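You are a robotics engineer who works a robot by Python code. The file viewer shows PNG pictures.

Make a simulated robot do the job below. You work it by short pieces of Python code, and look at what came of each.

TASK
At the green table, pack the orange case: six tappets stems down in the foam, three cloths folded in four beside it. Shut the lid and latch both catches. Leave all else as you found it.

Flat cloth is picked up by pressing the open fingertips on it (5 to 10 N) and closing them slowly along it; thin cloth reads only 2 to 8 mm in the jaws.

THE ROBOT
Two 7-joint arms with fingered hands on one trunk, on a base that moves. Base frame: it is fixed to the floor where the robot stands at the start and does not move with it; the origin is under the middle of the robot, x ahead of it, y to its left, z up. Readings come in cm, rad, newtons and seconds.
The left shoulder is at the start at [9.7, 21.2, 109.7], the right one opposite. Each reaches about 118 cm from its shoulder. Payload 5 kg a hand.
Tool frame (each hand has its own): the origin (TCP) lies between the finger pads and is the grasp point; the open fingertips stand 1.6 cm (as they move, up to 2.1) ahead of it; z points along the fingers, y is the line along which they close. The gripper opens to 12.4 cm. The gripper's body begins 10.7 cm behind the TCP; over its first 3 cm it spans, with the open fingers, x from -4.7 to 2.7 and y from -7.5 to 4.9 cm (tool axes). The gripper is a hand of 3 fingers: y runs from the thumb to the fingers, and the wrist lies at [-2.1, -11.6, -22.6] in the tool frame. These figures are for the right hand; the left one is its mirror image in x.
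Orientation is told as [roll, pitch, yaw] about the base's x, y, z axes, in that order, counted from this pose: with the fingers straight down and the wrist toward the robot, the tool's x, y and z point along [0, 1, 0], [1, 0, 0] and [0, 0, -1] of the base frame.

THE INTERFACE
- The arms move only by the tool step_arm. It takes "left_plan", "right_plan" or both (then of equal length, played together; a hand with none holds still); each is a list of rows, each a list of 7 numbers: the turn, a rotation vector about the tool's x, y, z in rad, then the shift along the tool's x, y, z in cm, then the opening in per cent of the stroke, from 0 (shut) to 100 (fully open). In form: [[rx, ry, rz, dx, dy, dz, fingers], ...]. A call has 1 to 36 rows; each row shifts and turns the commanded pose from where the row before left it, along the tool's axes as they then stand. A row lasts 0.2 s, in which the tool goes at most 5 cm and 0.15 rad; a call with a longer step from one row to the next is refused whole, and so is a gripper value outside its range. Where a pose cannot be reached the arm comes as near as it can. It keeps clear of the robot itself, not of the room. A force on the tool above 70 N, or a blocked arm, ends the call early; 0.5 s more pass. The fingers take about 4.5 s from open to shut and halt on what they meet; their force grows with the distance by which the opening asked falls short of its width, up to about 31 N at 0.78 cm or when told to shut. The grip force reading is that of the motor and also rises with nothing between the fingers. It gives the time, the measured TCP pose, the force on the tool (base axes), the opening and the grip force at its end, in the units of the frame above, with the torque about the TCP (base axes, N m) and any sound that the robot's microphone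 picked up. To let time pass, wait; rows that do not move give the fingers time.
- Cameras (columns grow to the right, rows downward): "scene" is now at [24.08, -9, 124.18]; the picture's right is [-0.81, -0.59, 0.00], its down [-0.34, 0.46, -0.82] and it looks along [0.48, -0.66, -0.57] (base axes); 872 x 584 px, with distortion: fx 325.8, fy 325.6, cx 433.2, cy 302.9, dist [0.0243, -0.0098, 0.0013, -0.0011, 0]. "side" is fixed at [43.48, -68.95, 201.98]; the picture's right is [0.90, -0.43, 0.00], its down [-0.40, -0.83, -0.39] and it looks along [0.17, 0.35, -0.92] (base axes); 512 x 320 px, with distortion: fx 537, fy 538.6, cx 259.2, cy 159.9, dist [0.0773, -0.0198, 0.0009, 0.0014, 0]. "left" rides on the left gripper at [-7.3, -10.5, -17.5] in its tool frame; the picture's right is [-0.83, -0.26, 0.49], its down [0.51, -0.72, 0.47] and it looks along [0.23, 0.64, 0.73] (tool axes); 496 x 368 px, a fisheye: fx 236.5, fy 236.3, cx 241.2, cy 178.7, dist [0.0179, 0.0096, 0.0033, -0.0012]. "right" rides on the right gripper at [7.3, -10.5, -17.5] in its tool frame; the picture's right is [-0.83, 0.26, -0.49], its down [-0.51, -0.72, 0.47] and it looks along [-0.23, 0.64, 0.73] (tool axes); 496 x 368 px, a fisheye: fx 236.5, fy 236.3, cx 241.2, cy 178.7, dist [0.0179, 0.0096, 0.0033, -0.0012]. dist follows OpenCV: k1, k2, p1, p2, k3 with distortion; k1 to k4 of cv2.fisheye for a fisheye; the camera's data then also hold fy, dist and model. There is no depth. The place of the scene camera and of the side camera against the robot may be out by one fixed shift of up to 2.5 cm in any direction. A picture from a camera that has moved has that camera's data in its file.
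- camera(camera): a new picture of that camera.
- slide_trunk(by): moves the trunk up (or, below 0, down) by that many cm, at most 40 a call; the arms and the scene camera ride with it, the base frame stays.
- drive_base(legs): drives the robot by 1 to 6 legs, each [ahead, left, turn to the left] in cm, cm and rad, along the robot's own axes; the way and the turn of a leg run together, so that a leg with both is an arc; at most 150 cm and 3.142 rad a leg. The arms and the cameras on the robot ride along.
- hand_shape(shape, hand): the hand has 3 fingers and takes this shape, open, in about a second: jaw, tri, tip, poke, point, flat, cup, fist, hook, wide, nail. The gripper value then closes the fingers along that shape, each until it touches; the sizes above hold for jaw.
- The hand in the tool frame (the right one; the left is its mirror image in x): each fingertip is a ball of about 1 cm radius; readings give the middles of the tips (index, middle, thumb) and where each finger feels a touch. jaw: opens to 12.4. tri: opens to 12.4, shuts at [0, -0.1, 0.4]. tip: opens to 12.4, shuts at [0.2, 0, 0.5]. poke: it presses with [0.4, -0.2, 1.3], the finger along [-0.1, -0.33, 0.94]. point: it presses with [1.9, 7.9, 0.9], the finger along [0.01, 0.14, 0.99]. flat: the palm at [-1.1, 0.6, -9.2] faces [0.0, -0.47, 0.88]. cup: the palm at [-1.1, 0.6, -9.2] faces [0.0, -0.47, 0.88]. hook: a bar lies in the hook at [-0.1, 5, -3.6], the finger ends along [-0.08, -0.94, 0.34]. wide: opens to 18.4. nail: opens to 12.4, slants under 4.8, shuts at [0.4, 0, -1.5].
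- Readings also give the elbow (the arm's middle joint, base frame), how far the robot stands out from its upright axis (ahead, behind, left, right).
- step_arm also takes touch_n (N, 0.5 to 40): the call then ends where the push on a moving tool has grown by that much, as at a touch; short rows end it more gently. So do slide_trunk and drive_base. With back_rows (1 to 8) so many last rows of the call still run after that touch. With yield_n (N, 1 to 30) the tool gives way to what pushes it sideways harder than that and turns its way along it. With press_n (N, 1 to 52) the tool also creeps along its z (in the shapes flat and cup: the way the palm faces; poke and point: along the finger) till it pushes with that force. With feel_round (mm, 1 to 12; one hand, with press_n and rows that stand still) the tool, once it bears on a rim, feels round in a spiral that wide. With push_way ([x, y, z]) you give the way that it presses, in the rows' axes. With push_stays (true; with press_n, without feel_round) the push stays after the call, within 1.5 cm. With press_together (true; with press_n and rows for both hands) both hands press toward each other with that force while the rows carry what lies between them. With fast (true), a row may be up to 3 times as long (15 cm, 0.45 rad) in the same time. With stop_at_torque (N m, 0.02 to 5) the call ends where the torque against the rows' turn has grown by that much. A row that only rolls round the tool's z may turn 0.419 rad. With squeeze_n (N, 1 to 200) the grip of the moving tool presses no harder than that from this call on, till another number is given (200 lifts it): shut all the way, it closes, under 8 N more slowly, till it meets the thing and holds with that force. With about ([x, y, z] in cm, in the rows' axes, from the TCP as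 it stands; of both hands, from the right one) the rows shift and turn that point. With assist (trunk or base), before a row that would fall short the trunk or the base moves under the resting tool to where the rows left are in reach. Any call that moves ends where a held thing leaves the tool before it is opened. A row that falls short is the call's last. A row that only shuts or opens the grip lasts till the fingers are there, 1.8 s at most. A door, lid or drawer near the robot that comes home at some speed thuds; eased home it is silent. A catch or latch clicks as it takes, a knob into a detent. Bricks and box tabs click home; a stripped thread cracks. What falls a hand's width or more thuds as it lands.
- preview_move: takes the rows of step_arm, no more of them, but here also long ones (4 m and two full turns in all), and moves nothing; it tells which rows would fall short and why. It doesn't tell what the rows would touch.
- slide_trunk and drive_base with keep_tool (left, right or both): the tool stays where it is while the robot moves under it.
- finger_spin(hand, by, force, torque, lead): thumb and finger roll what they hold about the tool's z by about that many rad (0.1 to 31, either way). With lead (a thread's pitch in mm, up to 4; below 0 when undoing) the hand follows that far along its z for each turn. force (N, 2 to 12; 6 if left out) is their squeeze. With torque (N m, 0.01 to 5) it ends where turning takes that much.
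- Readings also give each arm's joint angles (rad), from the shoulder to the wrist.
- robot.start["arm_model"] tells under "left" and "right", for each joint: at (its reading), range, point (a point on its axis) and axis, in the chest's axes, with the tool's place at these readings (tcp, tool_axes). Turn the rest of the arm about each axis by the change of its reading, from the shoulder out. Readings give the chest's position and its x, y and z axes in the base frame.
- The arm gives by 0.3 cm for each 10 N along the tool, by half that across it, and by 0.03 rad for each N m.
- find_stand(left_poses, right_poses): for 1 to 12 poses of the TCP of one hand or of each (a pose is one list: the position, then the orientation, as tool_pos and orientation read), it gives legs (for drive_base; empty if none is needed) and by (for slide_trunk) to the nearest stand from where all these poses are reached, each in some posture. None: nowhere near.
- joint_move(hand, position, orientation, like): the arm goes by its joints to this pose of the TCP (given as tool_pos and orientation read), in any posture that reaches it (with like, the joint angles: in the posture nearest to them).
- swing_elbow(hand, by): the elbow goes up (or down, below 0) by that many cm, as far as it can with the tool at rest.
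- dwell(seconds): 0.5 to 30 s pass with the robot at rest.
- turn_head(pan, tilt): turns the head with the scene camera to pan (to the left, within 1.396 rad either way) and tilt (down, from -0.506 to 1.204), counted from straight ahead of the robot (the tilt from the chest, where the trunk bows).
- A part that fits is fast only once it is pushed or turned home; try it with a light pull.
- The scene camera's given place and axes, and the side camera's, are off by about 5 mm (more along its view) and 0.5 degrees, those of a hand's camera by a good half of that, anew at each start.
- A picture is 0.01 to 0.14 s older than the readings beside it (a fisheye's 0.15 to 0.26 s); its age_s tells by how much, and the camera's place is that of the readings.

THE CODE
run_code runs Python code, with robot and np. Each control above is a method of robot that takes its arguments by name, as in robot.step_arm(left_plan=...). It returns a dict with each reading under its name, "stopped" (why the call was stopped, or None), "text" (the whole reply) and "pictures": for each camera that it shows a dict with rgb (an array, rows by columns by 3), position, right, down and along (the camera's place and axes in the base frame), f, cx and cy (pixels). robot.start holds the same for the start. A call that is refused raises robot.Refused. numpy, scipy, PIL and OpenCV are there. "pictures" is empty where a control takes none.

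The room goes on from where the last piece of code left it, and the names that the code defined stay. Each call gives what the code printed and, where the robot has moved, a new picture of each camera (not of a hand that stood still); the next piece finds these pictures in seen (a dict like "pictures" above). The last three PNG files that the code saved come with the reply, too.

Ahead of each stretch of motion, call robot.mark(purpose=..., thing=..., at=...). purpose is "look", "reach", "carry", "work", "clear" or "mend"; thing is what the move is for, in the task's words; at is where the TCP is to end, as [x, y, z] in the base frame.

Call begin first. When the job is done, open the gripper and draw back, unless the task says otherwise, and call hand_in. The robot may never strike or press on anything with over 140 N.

Request:
begin()

```text
The code runs in /workdir/runs/start0.
t: 0.0
left_tool_pos: [81.12, -4.08, 96.88]
left_orientation: [0.0, 0.003, 0.005]
left_ft_force: [0.0, 0.0, 0.0]
left_torque: [0.0, 0.0, 0.0]
left_opening: 12.38
left_grasp_force: 0.0
left_shape: jaw
left_fingertips: [[-0.95, 7.08, 0.46], [1.6, 7.26, 0.56], [-0.01, -7.19, 0.25]]
left_joint angles: [2.044, 0.403, -1.173, 1.737, 0.866, -1.696, 1.143]
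left_elbow: [54.69, 36.89, 104.39]
right_tool_pos: [47.06, -64.65, 104.04]
right_orientation: [0.009, 0.0, -0.005]
right_ft_force: [0.0, 0.0, 0.0]
right_torque: [0.0, 0.0, 0.0]
right_opening: 12.38
right_grasp_force: 0.0
right_shape: jaw
right_fingertips: [[0.88, 7.07, 0.51], [-1.59, 7.24, 0.47], [0.01, -7.17, 0.22]]
right_joint angles: [1.107, 2.433, -0.82, 2.019, -0.641, 0.562, 2.721]
right_elbow: [-4.3, -54.31, 141.5]
trunk travel left (down, up): [-28.6, 27.7]
robot x, y, heading: [0.17, -0.06, 0.001]
stands out: [90.0, 30.0, 45.0, 75.0]
chest position: [8.07, 0.01, 110.89]
chest axes: [[0.8129, 0.0001, -0.5824], [-0.0002, 1.0, 0.0], [0.5824, 0.0001, 0.8129]]
head pan, tilt: [-0.941, 0.606]
at 0 s; pictures: scene, right, left, side
```

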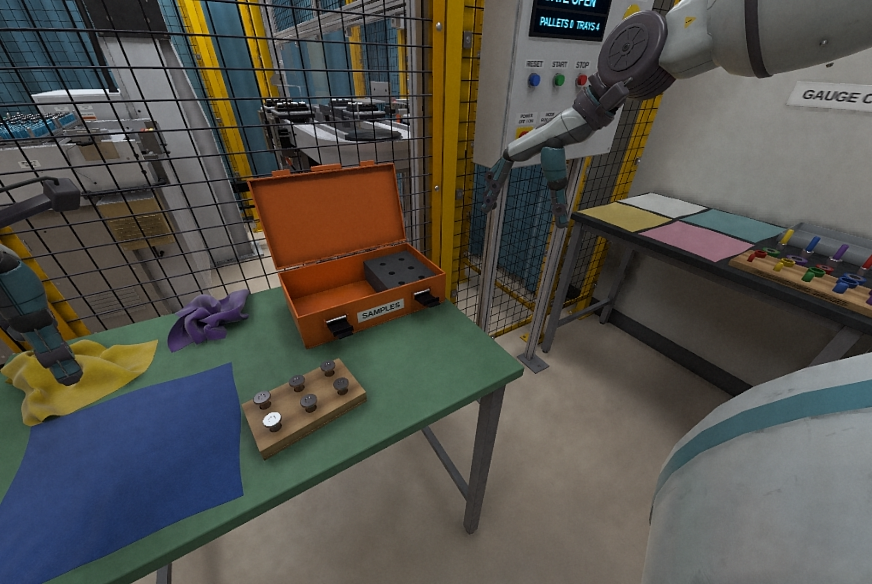

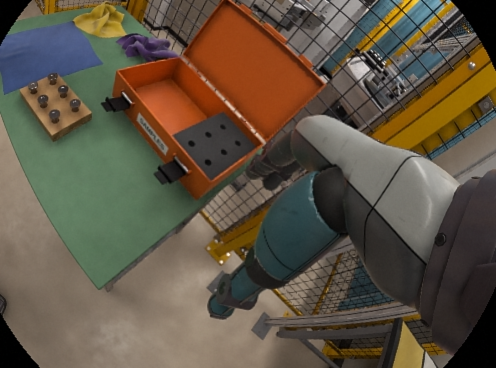

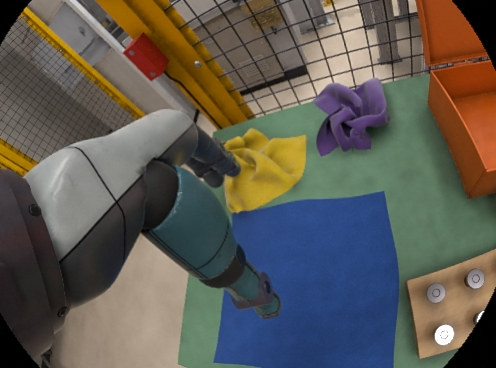

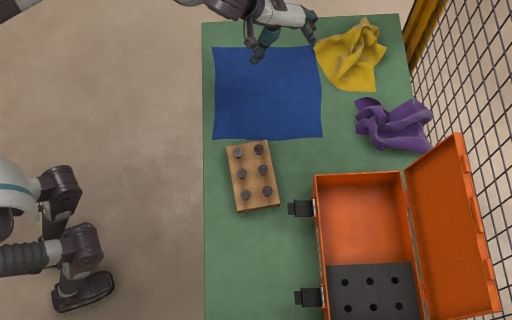

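```python
import numpy as np, cv2, json
from PIL import Image
print(robot.start.keys())
for k,p in robot.start['pictures'].items():
    print(k,{a:(b if a!='rgb' else b.shape) for a,b in p.items()})
print(robot.start['arm_model'])
print(robot.start['text'][:200])
def save(p,name,box=None,s=2):
    im=p['rgb'] if isinstance(p,dict) else p
    if box: im=im[box[1]:box[3],box[0]:box[2]]
    Image.fromarray(im).resize((int(im.shape[1]*s),int(im.shape[0]*s)),Image.BICUBIC).save(name)
P0=robot.start['pictures']
save(P0['side'],'a.png',s=3)
save(P0['scene'],'b.png',(0,140,540,584),s=3)
```

```text
dict_keys(['stopped', 'text', 't', 'left_tool_pos', 'left_orientation', 'left_ft_force', 'left_torque', 'left_opening', 'left_grasp_force', 'left_shape', 'left_fingertips', 'left_joint angles', 'left_elbow', 'right_tool_pos', 'right_orientation', 'right_ft_force', 'right_torque', 'right_opening', 'right_grasp_force', 'right_shape', 'right_fingertips', 'right_joint angles', 'right_elbow', 'trunk travel left (down, up)', 'robot x, y, heading', 'stands out', 'chest position', 'chest axes', 'head pan, tilt', 'pictures', 'arm_model'])
scene {'position': array([ 24.08,  -9.  , 124.18]), 'right': array([-0.8075, -0.5899,  0.    ]), 'down': array([-0.3363,  0.4602, -0.8216]), 'along': array([ 0.4847, -0.6635, -0.57  ]), 'f': 325.8, 'cx': 433.2, 'cy': 302.9, 'fy': 325.6, 'dist': array([ 0.0243, -0.0098,  0.0013, -0.0011,  0.    ]), 'model': 'radial', 'age_s': 0.042, 'rgb': (584, 872, 3)}
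right {'position': array([ 36.61, -57.32, 121.63]), 'right': array([ 0.2575, -0.8354,  0.4856]), 'down': array([-0.7242, -0.4995, -0.4754]), 'along': array([ 0.6397, -0.2292, -0.7337]), 'f': 236.5, 'cx': 241.2, 'cy': 178.7, 'fy': 236.3, 'dist': array([ 0.0179,  0.0096,  0.0033, -0.0012]), 'model': 'fisheye', 'age_s': 0.193, 'rgb': (368, 496, 3)}
left {'position': array([ 70.67, -11.48, 114.39]), 'right': array([-0.2594, -0.8317, -0.4908]), 'down': array([-0.726 ,  0.5031, -0.4689]), 'along': array([ 0.6369,  0.2346, -0.7344]), 'f': 236.5, 'cx': 241.2, 'cy': 178.7, 'fy': 236.3, 'dist': array([ 0.0179,  0.0096,  0.0033, -0.0012]), 'model': 'fisheye', 'age_s': 0.184, 'rgb': (368, 496, 3)}
side {'position': array([ 43.48, -68.95, 201.98]), 'right': array([ 0.9028, -0.4301,  0.    ]), 'down': array([-0.3967, -0.8326, -0.3865]), 'along': array([ 0.1662,  0.3489, -0.9223]), 'f': 537.0, 'cx': 259.2, 'cy': 159.9, 'fy': 538.6, 'dist': array([ 0.0773, -0.0198,  0.0009,  0.0014,  0.    ]), 'model': 'radial', 'age_s': 0.097, 'rgb': (320, 512, 3)}
{'left': {'at': [2.04378, 0.40335, -1.17286, 1.73713, 0.86533, -1.69646, 1.14284], 'range': [[-1.15192, 2.96706], [-0.40143, 2.56563], [-2.56563, 2.56563], [0.03491, 2.51327], [-2.86234, 2.86234], [-2.00713, 2.00713], [-3.00197, 3.00197]], 'point': [[2.0, 12.79, 0.0], [2.0, 21.17, 0.0], [13.75, 26.81, 6.01], [41.69, 36.9, 21.87], [44.79, 25.06, 29.79], [45.03, -2.01, 42.8], [50.28, -1.99, 41.14]], 'axis': [[0.0, -1.0, 0.0], [-0.4555, 0.0, 0.8902], [-0.8188, -0.3925, -0.419], [0.5554, -0.3564, -0.7514], [-0.0081, 0.9012, -0.4333], [-0.273, -0.4189, -0.866], [-0.9534, -0.0025, 0.3017]], 'slides': [False, False, False, False, False, False, False], 'tcp': [67.55, -4.1, 31.15], 'tool_axes': [[-0.0036, 1.0, -0.0033], [0.8147, 0.0049, 0.5798], [0.5798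, -0.0006, -0.8147]]}, 'right': {'at': [1.10706, 2.43369, -0.82065, 2.019, -0.63966, 0.56235, 2.72114], 'range': [[-1.15192, 2.96706], [-0.40143, 2.56563], [-2.56563, 2.56563], [0.03491, 2.51327], [-2.86234, 2.86234], [-2.00713, 2.00713], [-3.00197, 3.00197]], 'point': [[2.0, -12.8, 0.0], [2.0, -21.17, 0.0], [-7.75, -30.51, 4.88], [-27.89, -54.28, 17.68], [-15.49, -60.34, 22.37], [13.12, -66.92, 28.69], [18.37, -66.9, 27.05]], 'axis': [[0.0, -1.0, 0.0], [-0.4473, 0.0, -0.8944], [-0.6795, -0.6502, 0.3399], [-0.0692, 0.5179, 0.8526], [0.9527, -0.2192, 0.2104], [0.1211, 0.9091, 0.3985], [0.9546, 0.0034, -0.298]], 'slides': [False, False, False, False, False, False, False], 'tcp': [35.68, -64.66, 17.14], 'tool_axes': [[-0.0006, 1.0, 0.0097], [0.8125, -0.0052, 0.583], [0.583, 0.0082, -0.8124]]}}
t: 0.0
left_tool_pos: [81.12, -4.08, 96.88]
left_orientation: [0.0, 0.003, 0.005]
left_ft_force: [0.0, 0.0, 0.0]
left_torque: [0.0, 0.0, 0.0]
left_opening: 12.38
left_grasp_force: 0.0
left_shape: jaw
at 0 s; pictures: a.png, b.png
```

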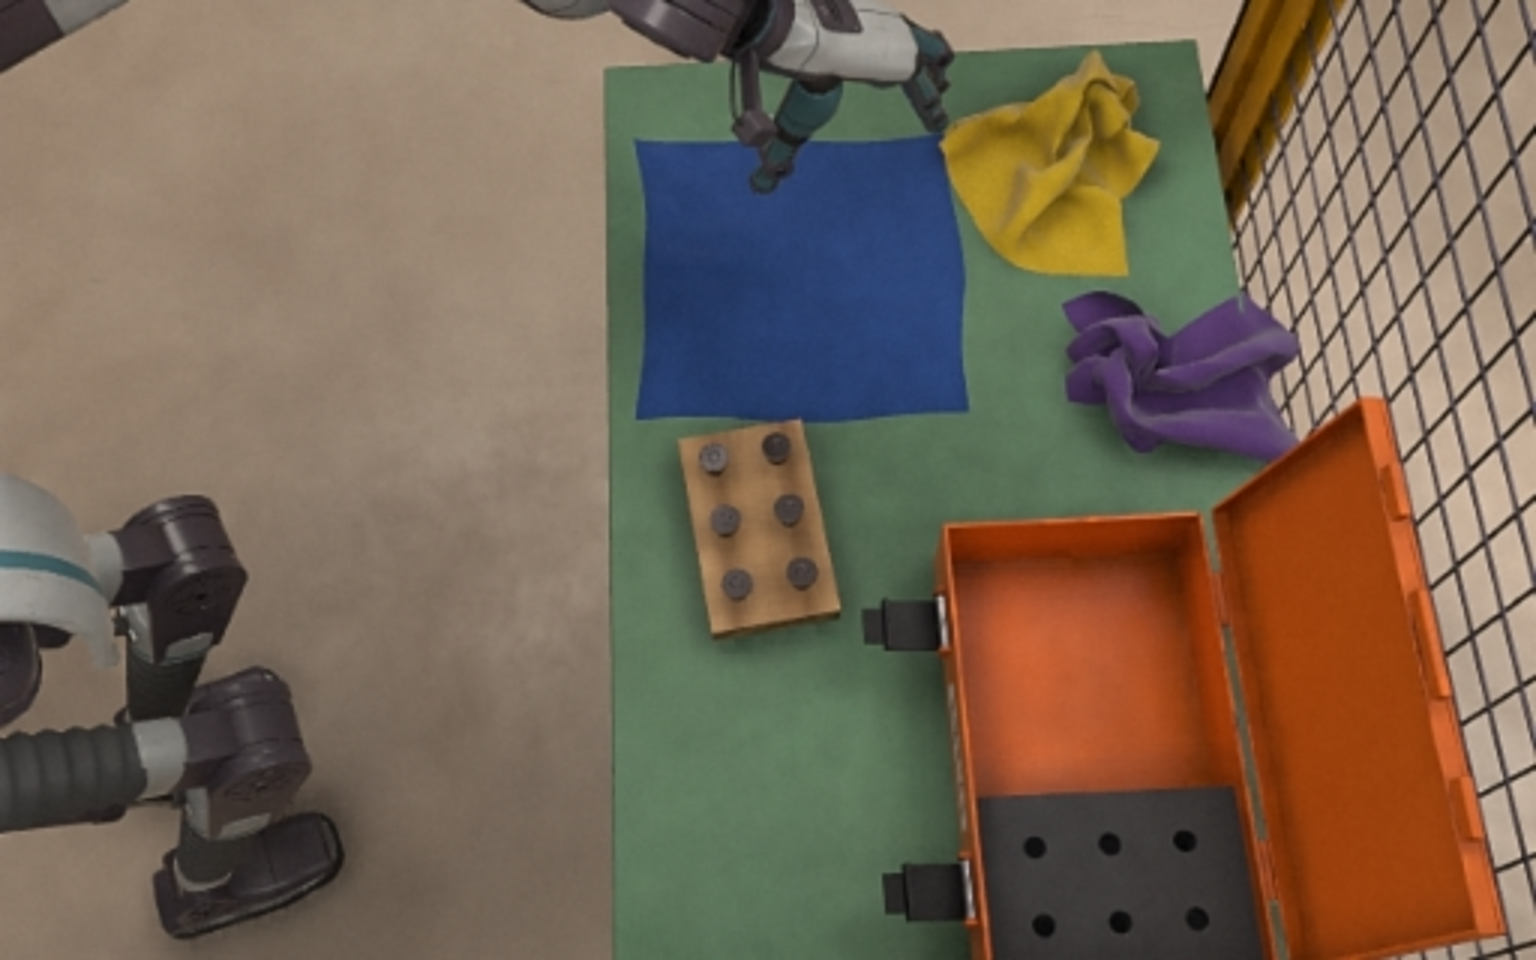

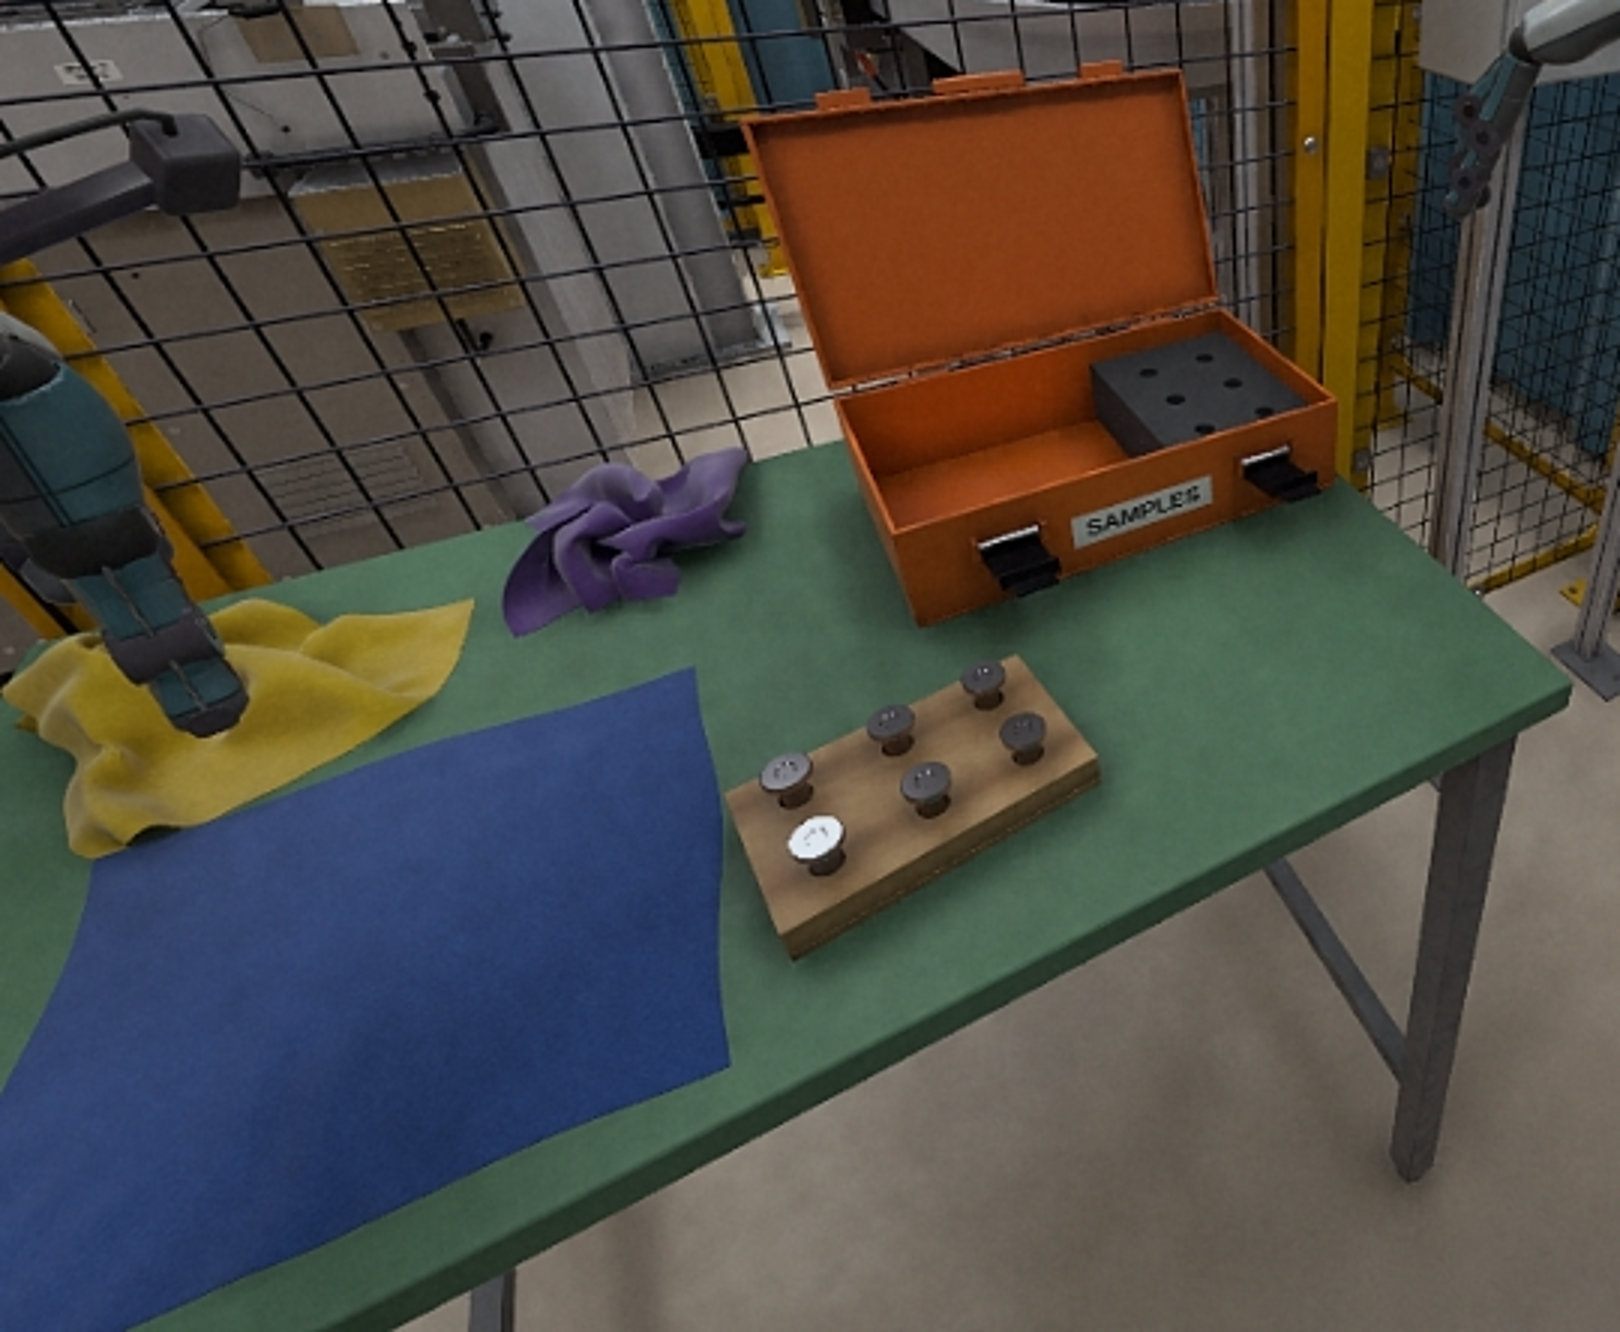

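```python
from scipy.spatial.transform import Rotation as Rot
from scipy.optimize import least_squares
np.set_printoptions(precision=2,suppress=True,linewidth=160)
def K(p): return np.array([[p['f'],0,p['cx']],[0,p['fy'],p['cy']],[0,0,1.]])
def Rc(p):
    M=np.stack([p['right'],p['down'],p['along']],1)
    u,s,vt=np.linalg.svd(M); return u@vt
def rays(p,uv):
    uv=np.array(uv,float).reshape(-1,1,2)
    if p['model']=='fisheye': n=cv2.fisheye.undistortPoints(uv,K(p),np.array(p['dist'],float))
    else: n=cv2.undistortPointsIter(uv,K(p),np.array(p['dist'],float),None,None,(3,50,1e-9))
    n=n.reshape(-1,2); d=np.c_[n,np.ones(len(n))]@Rc(p).T
    return d/np.linalg.norm(d,axis=1,keepdims=True)
def proj(p,X):
    X=np.array(X,float).reshape(-1,3); c=(X-p['position'])@Rc(p)
    d=np.array(p['dist'],float)
    if p['model']=='fisheye':
        r=np.hypot(c[:,0],c[:,1])+1e-12; th=np.arctan2(r,c[:,2])
        td=th*(1+d[0]*th**2+d[1]*th**4+d[2]*th**6+d[3]*th**8)
        x=c[:,0]/r*td;y=c[:,1]/r*td
    else:
        x0=c[:,0]/c[:,2];y0=c[:,1]/c[:,2];r2=x0**2+y0**2
        k=1+d[0]*r2+d[1]*r2**2+d[4]*r2**3
        x=x0*k+2*d[2]*x0*y0+d[3]*(r2+2*x0**2); y=y0*k+d[2]*(r2+2*y0**2)+2*d[3]*x0*y0
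    return np.c_[x*p['f']+p['cx'],y*p['fy']+p['cy']]
def onz(p,uv,z):
    d=rays(p,uv); t=(z-p['position'][2])/d[:,2]; return p['position']+d*t[:,None]
def tri(obs):
    A=np.zeros((3,3));b=np.zeros(3)
    for p,uv in obs:
        d=rays(p,uv)[0];M=np.eye(3)-np.outer(d,d);A+=M;b+=M@p['position']
    X=np.linalg.solve(A,b)
    return X,[np.round(proj(p,X)[0]-np.array(uv),1) for p,uv in obs]
def up(u,v,box=(0,0),s=3): return ((u+.5)/s-.5+box[0],(v+.5)/s-.5+box[1])
save(P0['left'],'a.png',s=3)
save(P0['right'],'b.png',(0,0,330,300),s=4)
S,D=P0['scene'],P0['side']
pairs={'blueNR':((731,1066),(636,419)),'blueFR':((695,666),(969,411)),'yel':((473,600),(1128,275)),
'caseFL':((891,532),(943,523)),'caseBL':((835,399),(1201,513)),'lidL':((741,122),(1361,399)),
't1':((816,837),(712,457)),'t2':((786,772),(776,446)),'t3':((925,780),(725,520)),'t4':((890,721),(788,508)),'t5':((1022,731),(736,583)),'t6':((983,677),(802,572)),
'h1':((1149,372),(1184,841)),'h2':((1205,357),(1197,918)),'h3':((1175,399),(1109,843)),'h4':((1233,383),(1120,921)),'h5':((1205,429),(1034,847)),
'blk1':((783,934),(678,439)),'blk2':((725,793),(801,419)),'blk3':((1099,756),(712,632)),'blk4':((1017,655),(839,610))}
for k,(a,b) in pairs.items():
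    print(k,*tri([(S,up(*a,(0,140))),(D,up(*b))]))
```

```text
blueNR [ 57.4  -11.59  77.77] [array([ 0.4, -0. ]), array([ 0. , -0.2])]
blueFR [ 83.18 -23.19  78.09] [array([0.4, 0. ]), array([ 0. , -0.3])]
yel [101.87 -17.52  78.2 ] [array([1.1, 0.1]), array([ 0. , -0.7])]
caseFL [ 74.23 -33.8   86.5 ] [array([0.4, 0.1]), array([ 0.1, -0.3])]
caseBL [ 92.38 -41.54  86.56] [array([0.3, 0.1]), array([ 0.1, -0.3])]
lidL [ 97.68 -43.65 105.98] [array([0.7, 0.2]), array([ 0.1, -0.6])]
t1 [ 61.14 -19.4   82.33] [array([0.8, 0. ]), array([ 0.1, -0.4])]
t2 [ 66.23 -20.74  82.21] [array([0.4, 0. ]), array([ 0.1, -0.3])]
t3 [ 59.85 -24.73  82.14] [array([0.9, 0.1]), array([ 0.2, -0.5])]
t4 [ 64.78 -26.04  82.26] [array([0.6, 0.1]), array([ 0.1, -0.4])]
t5 [ 58.4  -29.93  82.09] [array([0.6, 0.1]), array([ 0.2, -0.4])]
t6 [ 63.47 -31.34  82.09] [array([0.5, 0.1]), array([ 0.1, -0.4])]
h1 [ 79.01 -62.13  84.31] [array([0.4, 0.1]), array([ 0.2, -0.4])]
h2 [ 76.99 -67.1   84.33] [array([0.2, 0. ]), array([ 0.1, -0.2])]
h3 [ 74.09 -60.    84.26] [array([0.3, 0.1]), array([ 0.2, -0.3])]
h4 [ 72.04 -65.    84.22] [array([0.2, 0. ]), array([ 0.1, -0.3])]
h5 [ 69.11 -57.97  84.14] [array([0.3, 0.1]), array([ 0.1, -0.3])]
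blk1 [ 59.5  -15.94  80.21] [array([-0.1, -0. ]), array([-0. ,  0.1])]
blk2 [ 69.54 -18.61  80.23] [array([0.5, 0. ]), array([ 0.1, -0.3])]
blk3 [ 55.16 -32.21  80.09] [array([0.1, 0. ]), array([ 0., -0.])]
blk4 [ 65.07 -34.86  80.17] [array([0.5, 0.1]), array([ 0.2, -0.4])]
at 0 s; pictures: a.png, b.png
```

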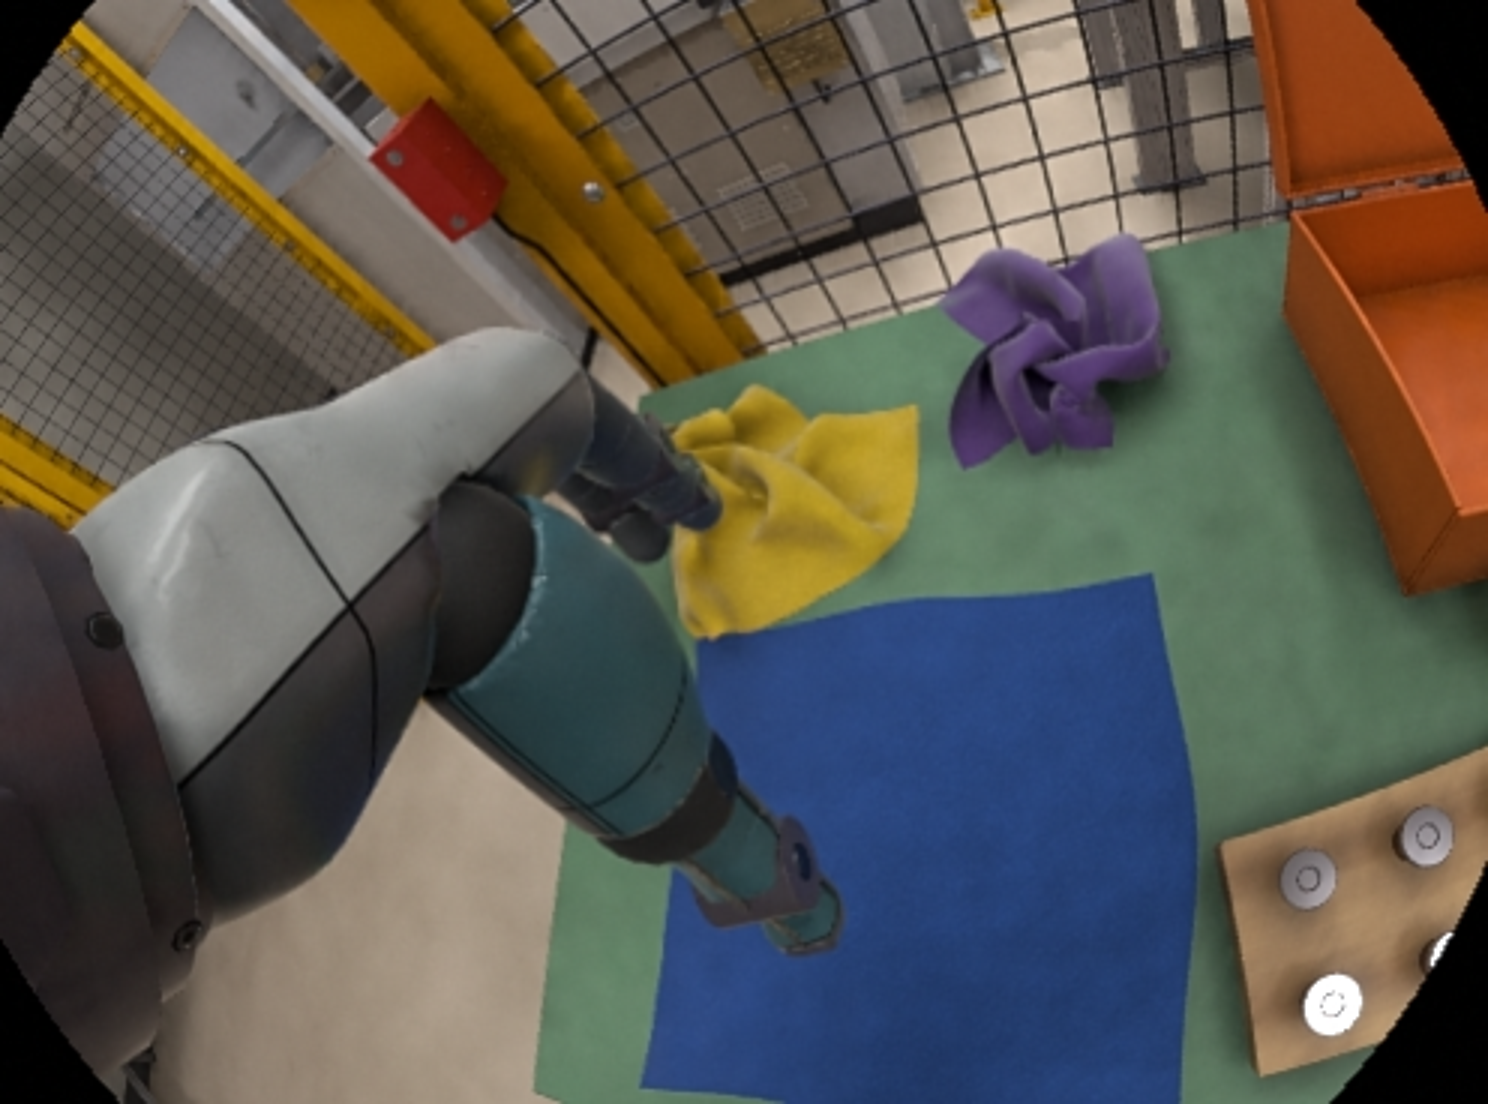

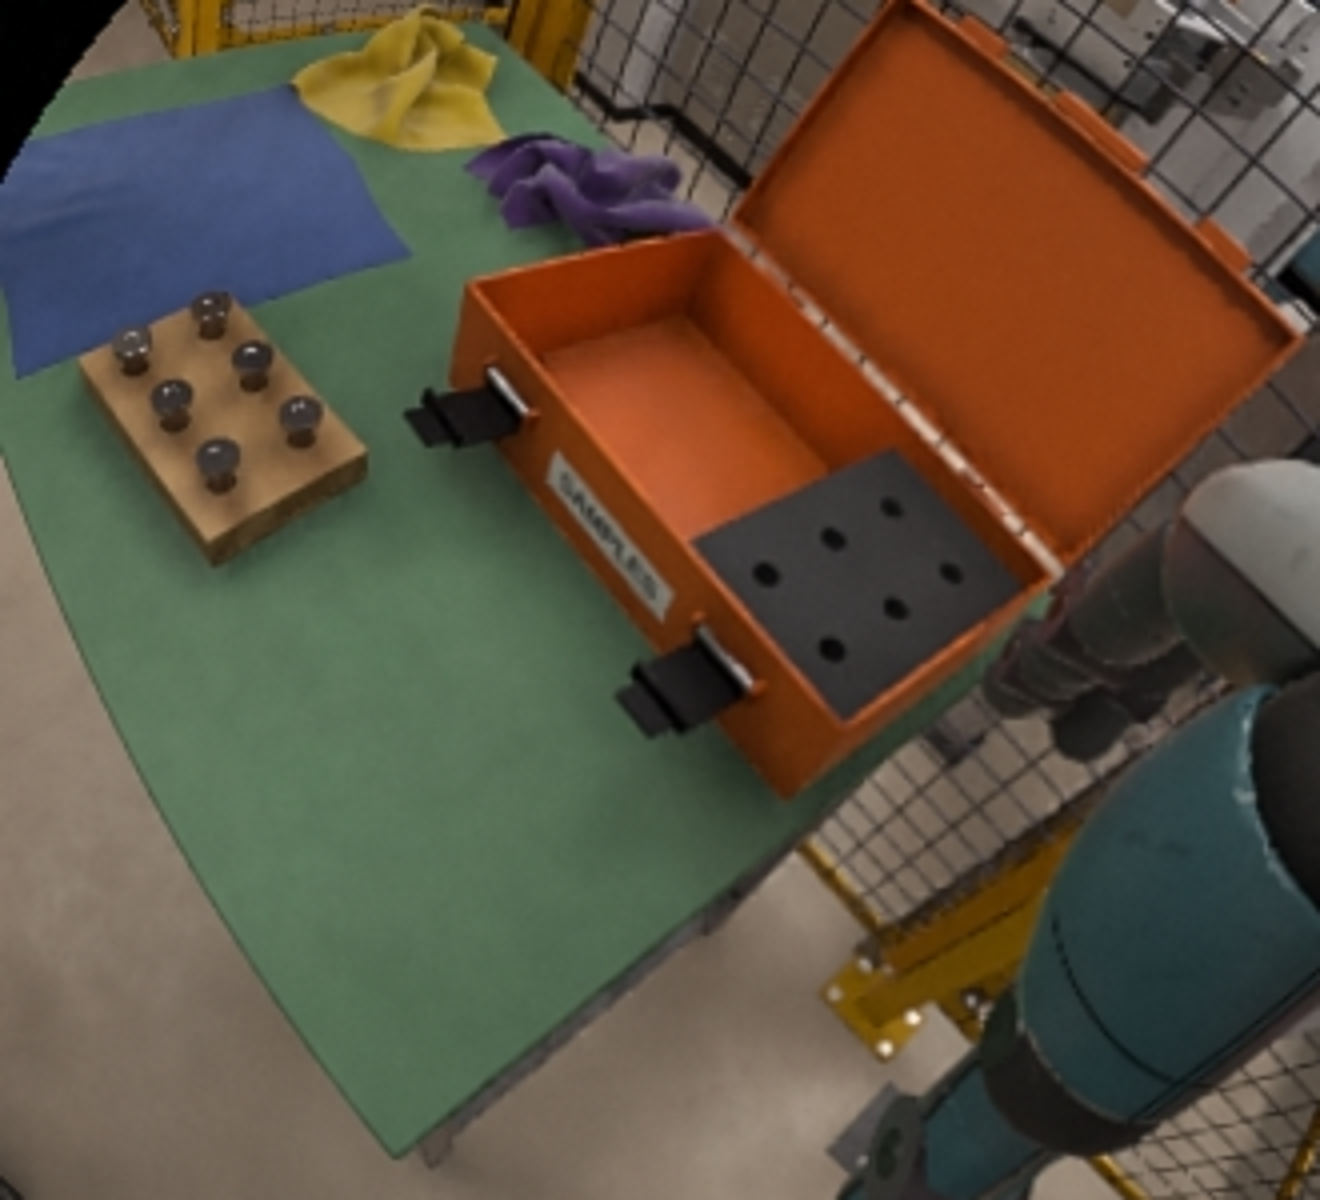

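```python
L,R=P0['left'],P0['right']
lp={'blueFR':(1153,574),'yel':(918,406),'caseFL':(1459,513),'caseBL':(1290,211),'t1':(1332,1004),'t2':(1308,879),'t4':(1427,836),'blk1':(1260,1075),'blk2':(1219,845)}
rp={'blueFR':(411,255),'blueNR':(17,377),'caseFL':(469,283),'caseBL':(724,229),'t1':(132,342),'t2':(210,305),'t3':(172,394),'t4':(252,354),'t5':(217,454),'t6':(300,410),'h1':(891,507),'h2':(951,573),'h3':(833,539),'h4':(895,609),'h5':(766,574),'blk1':(78,358),'blk3':(211,548),'blk4':(367,454)}
XS={}
for k,(a,b) in pairs.items():
    XS[k]=tri([(S,up(*a,(0,140))),(D,up(*b))])[0]
for k in lp:
    if k in rp:
        X,e=tri([(L,up(*lp[k])),(R,up(*rp[k],s=4))]); print(k,X,X-XS[k],e)
def res(s):
    r=[]
    for k in lp: r+=list(proj(L,XS[k]+s)[0]-up(*lp[k]))
    for k in rp: r+=list(proj(R,XS[k]+s)[0]-up(*rp[k],s=4))
    return r
o=least_squares(res,[0,0,0]);print(o.x,np.round(o.fun,1))
```

```text
blueFR [ 84.16 -21.33  78.86] [0.99 1.86 0.78] [array([0., 0.]), array([ 0., -0.])]
caseFL [ 75.69 -32.11  86.7 ] [1.46 1.7  0.2 ] [array([-0. , -0.6]), array([-0.3,  0.2])]
caseBL [ 93.97 -39.89  86.56] [1.59 1.65 0.01] [array([-0.1, -0.7]), array([-0.3,  0.3])]
t1 [ 62.69 -17.65  82.93] [1.56 1.75 0.61] [array([-0. ,  0.1]), array([ 0.1, -0. ])]
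t2 [ 67.64 -18.96  83.04] [1.41 1.77 0.84] [array([ 0., -0.]), array([-0.,  0.])]
t4 [ 66.24 -24.15  83.07] [1.46 1.89 0.81] [array([-0.,  0.]), array([ 0., -0.])]
blk1 [ 61.04 -14.16  81.1 ] [1.54 1.77 0.9 ] [array([-0.1,  0.5]), array([ 0.2, -0. ])]
[1.38 1.84 0.44] [-1.3 -1.  -1.9 -1.   0.4 -0.5  0.2 -1.7 -0.5  1.7 -1.1  0.6 -0.5  0.7 -0.8  1.  -0.6 -0.8  0.8  0.4  0.1  2.4 -0.8 -0.8 -0.7 -1.  -0.7  0.8 -0.2  1.3  0.2
  1.7 -0.   1.6  0.3  1.7  0.5  1.8  1.5 -0.5  1.7 -1.1  1.1 -0.9  1.6 -1.   1.2 -0.2 -0.1  1.8 -0.2 -0.2  0.2  0.1]
at 0 s; pictures: none, as the robot has not moved
```

```python
SH=np.array([1.42,1.8,0.5])
def fix(p,name):
    q=dict(p)
    if name in('scene','side'): q['position']=np.array(p['position'])+SH
    return q
S=fix(P0['scene'],'scene');D=fix(P0['side'],'side')
ZT=78.4
e=onz(D,[up(604,69),up(1196,40),up(612,950)],ZT);print(e)
e2=onz(S,[up(1571,686,(0,140)),up(132,1330,(0,140))],ZT);print(e2)
e3=onz(R,[up(396,1158,s=4)],ZT);print(e3)
d=e[0]-e2[0];print(np.degrees(np.arctan2(d[1],d[0])),np.linalg.norm(d))
d=e[1]-e[0];print(np.degrees(np.arctan2(d[1],d[0])),np.linalg.norm(d))
```

```text
[[ 70.39  24.15  78.4 ]
 [121.45   3.17  78.4 ]
 [ 39.99 -48.77  78.4 ]]
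[[ 37.75 -53.45  78.4 ]
 [ 67.6    8.21  78.4 ]]
[[ 37.68 -54.08  78.4 ]]
67.18416733822222 84.18752434202901
-22.336530965028608 55.196127134283174
at 0 s; pictures: none, as the robot has not moved
```

```python
TH=np.radians(-22.6); O=np.array([37.7,-53.6,0])
EA=np.array([np.cos(TH),np.sin(TH),0]);EB=np.array([-np.sin(TH),np.cos(TH),0]);EZ=np.array([0,0,1.])
RT=np.stack([EA,EB,EZ],1)
def W(t): return np.array(t,float)@RT.T+O
def T(w): return (np.array(w,float)-O)@RT
def ortho(p,a0=-5,a1=62,b0=-5,b1=90,z=None,s=14,grid=5,name=None):
    z=ZT if z is None else z
    h=int((a1-a0)*s);w=int((b1-b0)*s)
    bb,aa=np.meshgrid(b1-(np.arange(w)+.5)/s,a1-(np.arange(h)+.5)/s)
    X=W(np.stack([aa.ravel(),bb.ravel(),np.full(aa.size,z)],1))
    uv=proj(p,X).astype(np.float32); 
    if p['model']!='fisheye': uv[((X-p['position'])@p['along'])<1]=-10
    im=cv2.remap(p['rgb'],uv[:,0].reshape(h,w),uv[:,1].reshape(h,w),cv2.INTER_CUBIC)
    if grid:
        ov=im.copy()
        for a in np.arange(np.ceil(a0/grid)*grid,a1,grid):
            y=int((a1-a)*s);cv2.line(ov,(0,y),(w,y),(255,255,255),1)
        for b in np.arange(np.ceil(b0/grid)*grid,b1,grid):
            x=int((b1-b)*s);cv2.line(ov,(x,0),(x,h),(255,255,255),1)
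        im=cv2.addWeighted(im,.78,ov,.22,0)
        for a in np.arange(np.ceil(a0/grid)*grid,a1,grid):
            cv2.putText(im,'%g'%a,(2,int((a1-a)*s)+4),0,.45,(255,255,0),1,cv2.LINE_AA)
        for b in np.arange(np.ceil(b0/grid)*grid,b1,grid):
            cv2.putText(im,'%g'%b,(int((b1-b)*s)-8,12),0,.45,(255,255,0),1,cv2.LINE_AA)
    if name: Image.fromarray(im).save(name)
    return im
ortho(D,name='a.png');ortho(S,name='b.png');ortho(L,name='c.png')
for k in XS: print(k,T(XS[k]+SH))
print('robot',T([0,0,0]),T(robot.start['left_tool_pos']),T(robot.start['right_tool_pos']))
```

```text
blueNR [ 2.66 48.56 78.27]
blueFR [30.92 47.76 78.59]
yel [45.99 60.18 78.7 ]
caseFL [26.74 34.52 87.  ]
caseBL [46.47 34.35 87.06]
lidL [ 52.17  34.44 106.48]
t1 [ 9.11 42.79 82.83]
t2 [14.33 43.51 82.71]
t3 [ 9.97 37.37 82.64]
t4 [15.03 38.06 82.76]
t5 [10.63 32.01 82.59]
t6 [15.86 32.66 82.59]
h1 [42.03 10.21 84.81]
h2 [42.08  4.84 84.83]
h3 [36.67 10.29 84.76]
h4 [36.7   4.88 84.72]
h5 [31.29 10.25 84.64]
blk1 [ 6.27 45.36 80.71]
blk2 [16.57 46.74 80.73]
blk3 [ 8.52 28.66 80.59]
blk4 [18.68 30.03 80.67]
robot [-55.4  35.    0. ] [21.06 62.4  96.88] [ 12.89  -6.6  104.04]
at 0 s; pictures: a.png, b.png, c.png
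```

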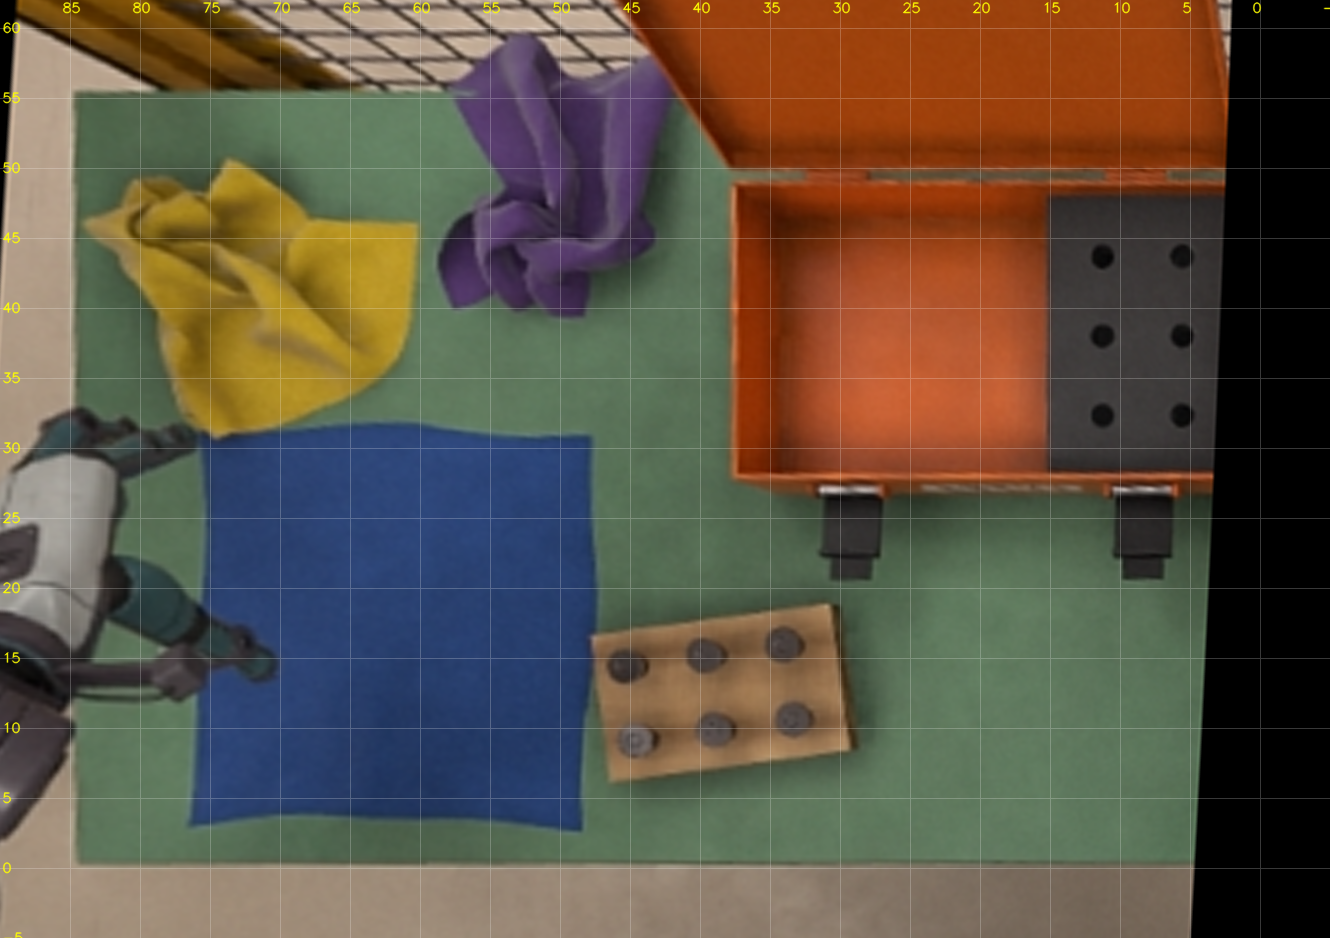

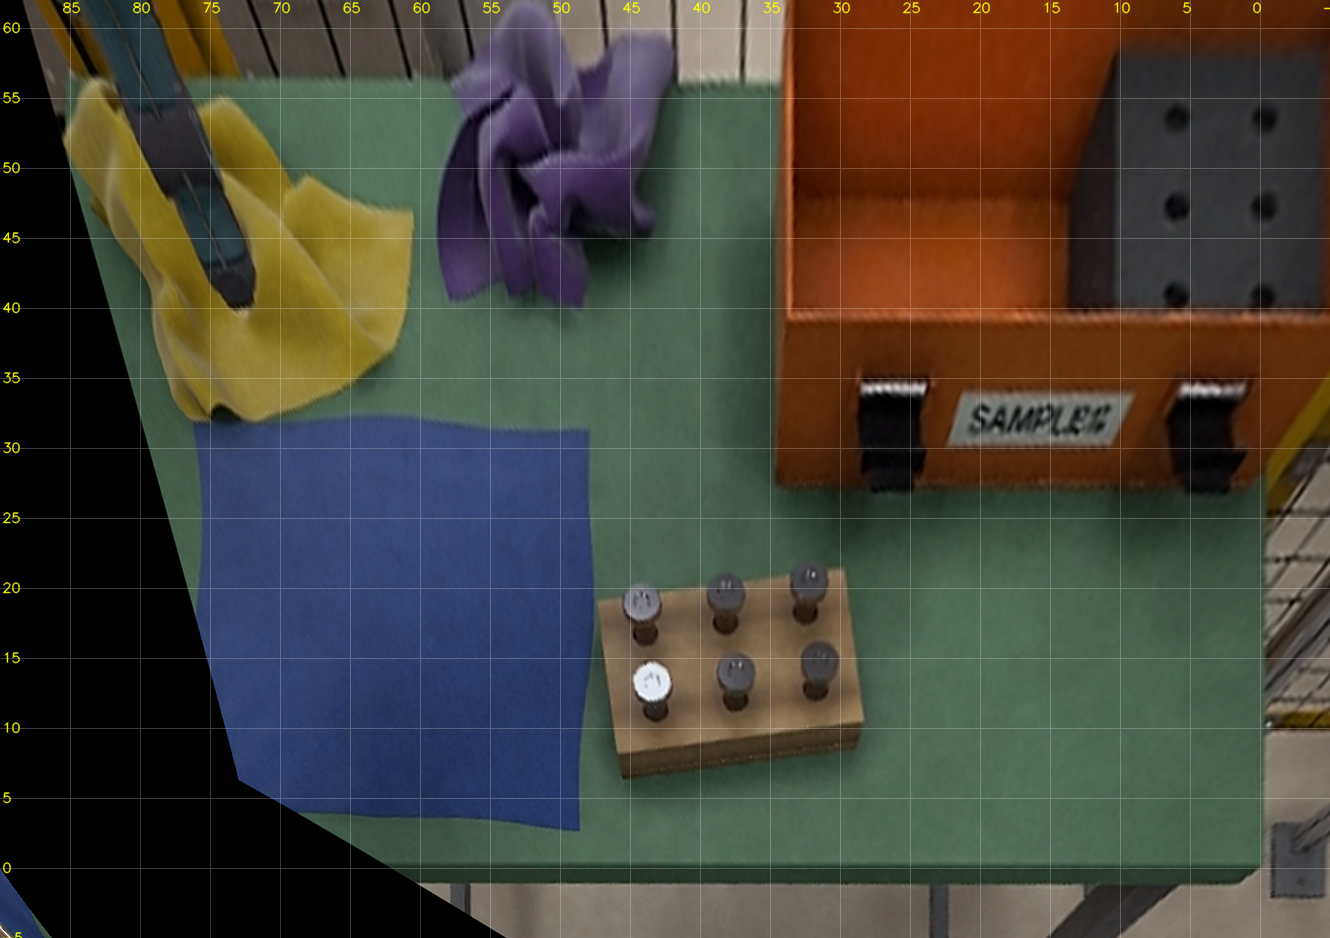

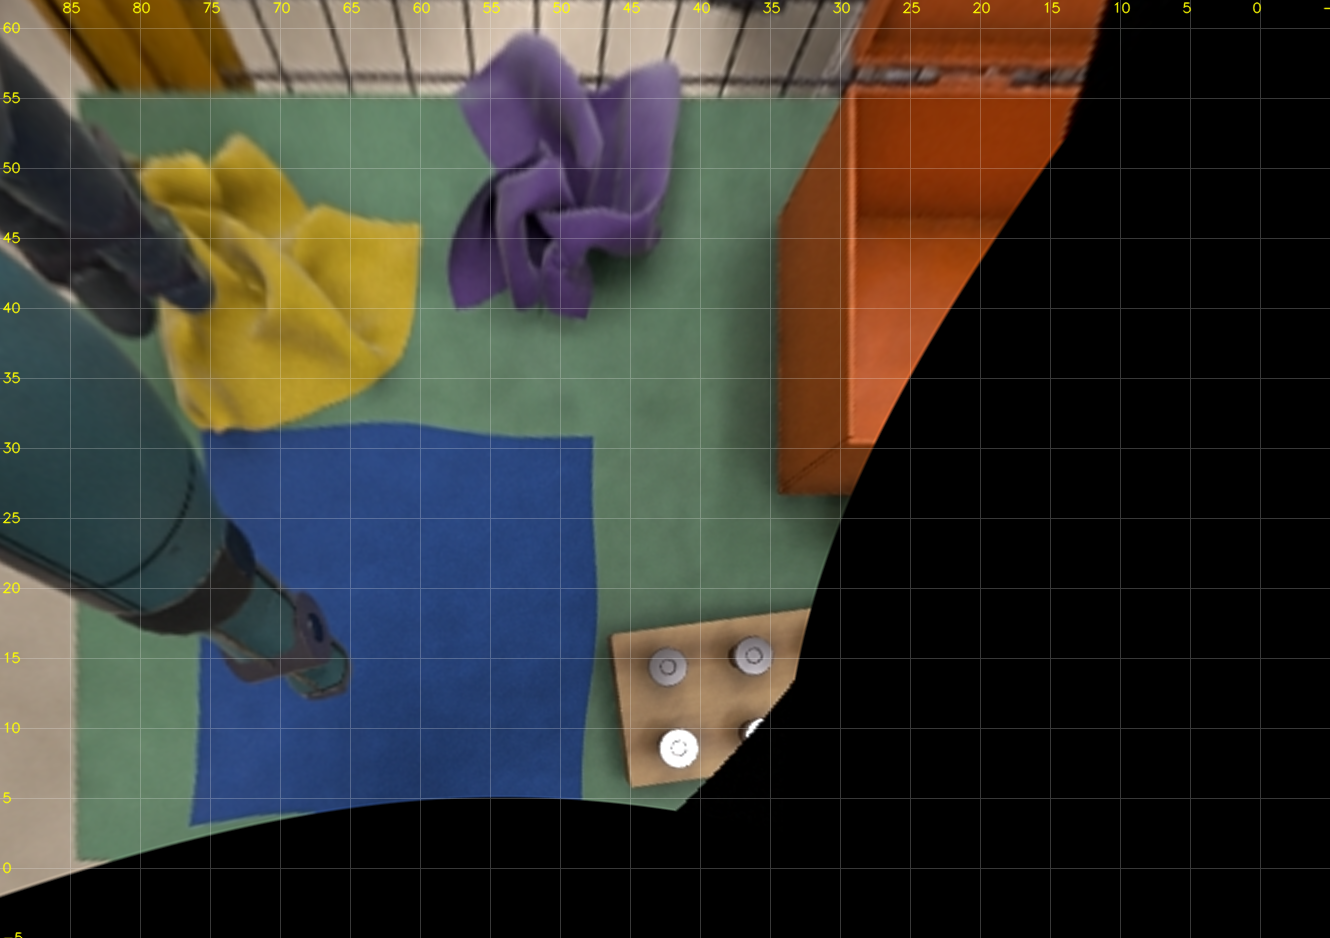

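```python
from scipy.interpolate import PchipInterpolator, CubicSpline
from scipy.spatial.transform import Slerp
R0=np.array([[0,1,0],[1,0,0],[0,0,-1.]]).T
def o2R(o): return Rot.from_euler('xyz',o).as_matrix()@R0
def R2o(Rm): return Rot.from_matrix(Rm@R0.T).as_euler('xyz')
def RTa(yaw=0,pitch=0,roll=0):
    # orientation in table axes, degrees; pitch>0 = fingers point ahead (tool +y), roll about tool's forward
    return Rot.from_euler('z',TH+np.radians(yaw)).as_matrix()@Rot.from_euler('y',-np.radians(pitch)).as_matrix()@Rot.from_euler('x',np.radians(roll)).as_matrix()@R0
ST=dict(robot.start)
def upd(r):
    for k,v in r.items():
        if k not in('pictures',): ST[k]=v
    return r
def pose(h): return np.array(ST[h+'_tool_pos'],float),o2R(ST[h+'_orientation'])
GR={'left':100.,'right':100.}
def pct(w): return float(np.clip(w/12.4*100,0,100))
def torows(p0,Rm0,ps,Rs,gs):
    rows=[];p=p0;Rm=Rm0
    for q,Q,g in zip(ps,Rs,gs):
        rows.append([*map(float,Rot.from_matrix(Rm.T@Q).as_rotvec()),*map(float,Rm.T@(q-p)),float(g)]);p=q;Rm=Q
    return rows
p,Rm=pose('right');print(p+Rm@[7.3,-10.5,-17.5],R['position'],Rm@[-.23,.64,.73],R['along'])
ps=[W([14.3,43.5,92]),W([14.3,43.5,83]),W([14.3,43.5,95]),W([31.3,4.9,95]),W([31.3,4.9,86]),W([42,4.9,86]),W([42,10.3,86])]
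Rs=[RTa(30)]*3+[RTa(10)]*4
r=robot.preview_move(right_plan=torows(p,Rm,ps,Rs,[30]*7));print(r.keys());print(r['text'])
ims=[robot.camera(camera='scene')['pictures']['scene'] for i in range(8)]
av=np.mean([i['rgb'] for i in ims],0).astype(np.uint8)
save(av,'a.png',(230,345,380,465),s=9)
save(av,'b.png',(270,225,460,355),s=7)
```

```text
[ 36.6  -57.46 121.6 ] [ 36.61 -57.32 121.63] [ 0.64 -0.23 -0.73] [ 0.64 -0.23 -0.73]
dict_keys(['stopped', 'text', 'right hand would fall short', 'right fingertips at the last pose, as now bent (base frame)', 'pictures'])
right hand would fall short: row 1, 2, 3, 4 (row 1: joint 2, 7 at its end (1 is at the shoulder); short by 31.8 cm and 0.087 rad; another posture of the arm reaches the last pose; with assist the robot looks for a place from which the rows are in reach)
right fingertips at the last pose, as now bent (base frame): [[87.6, -60.9, 85.6], [87.1, -63.4, 85.5], [73.4, -58.7, 85.8]]
at 0 s; pictures: scene, side, a.png, b.png
```

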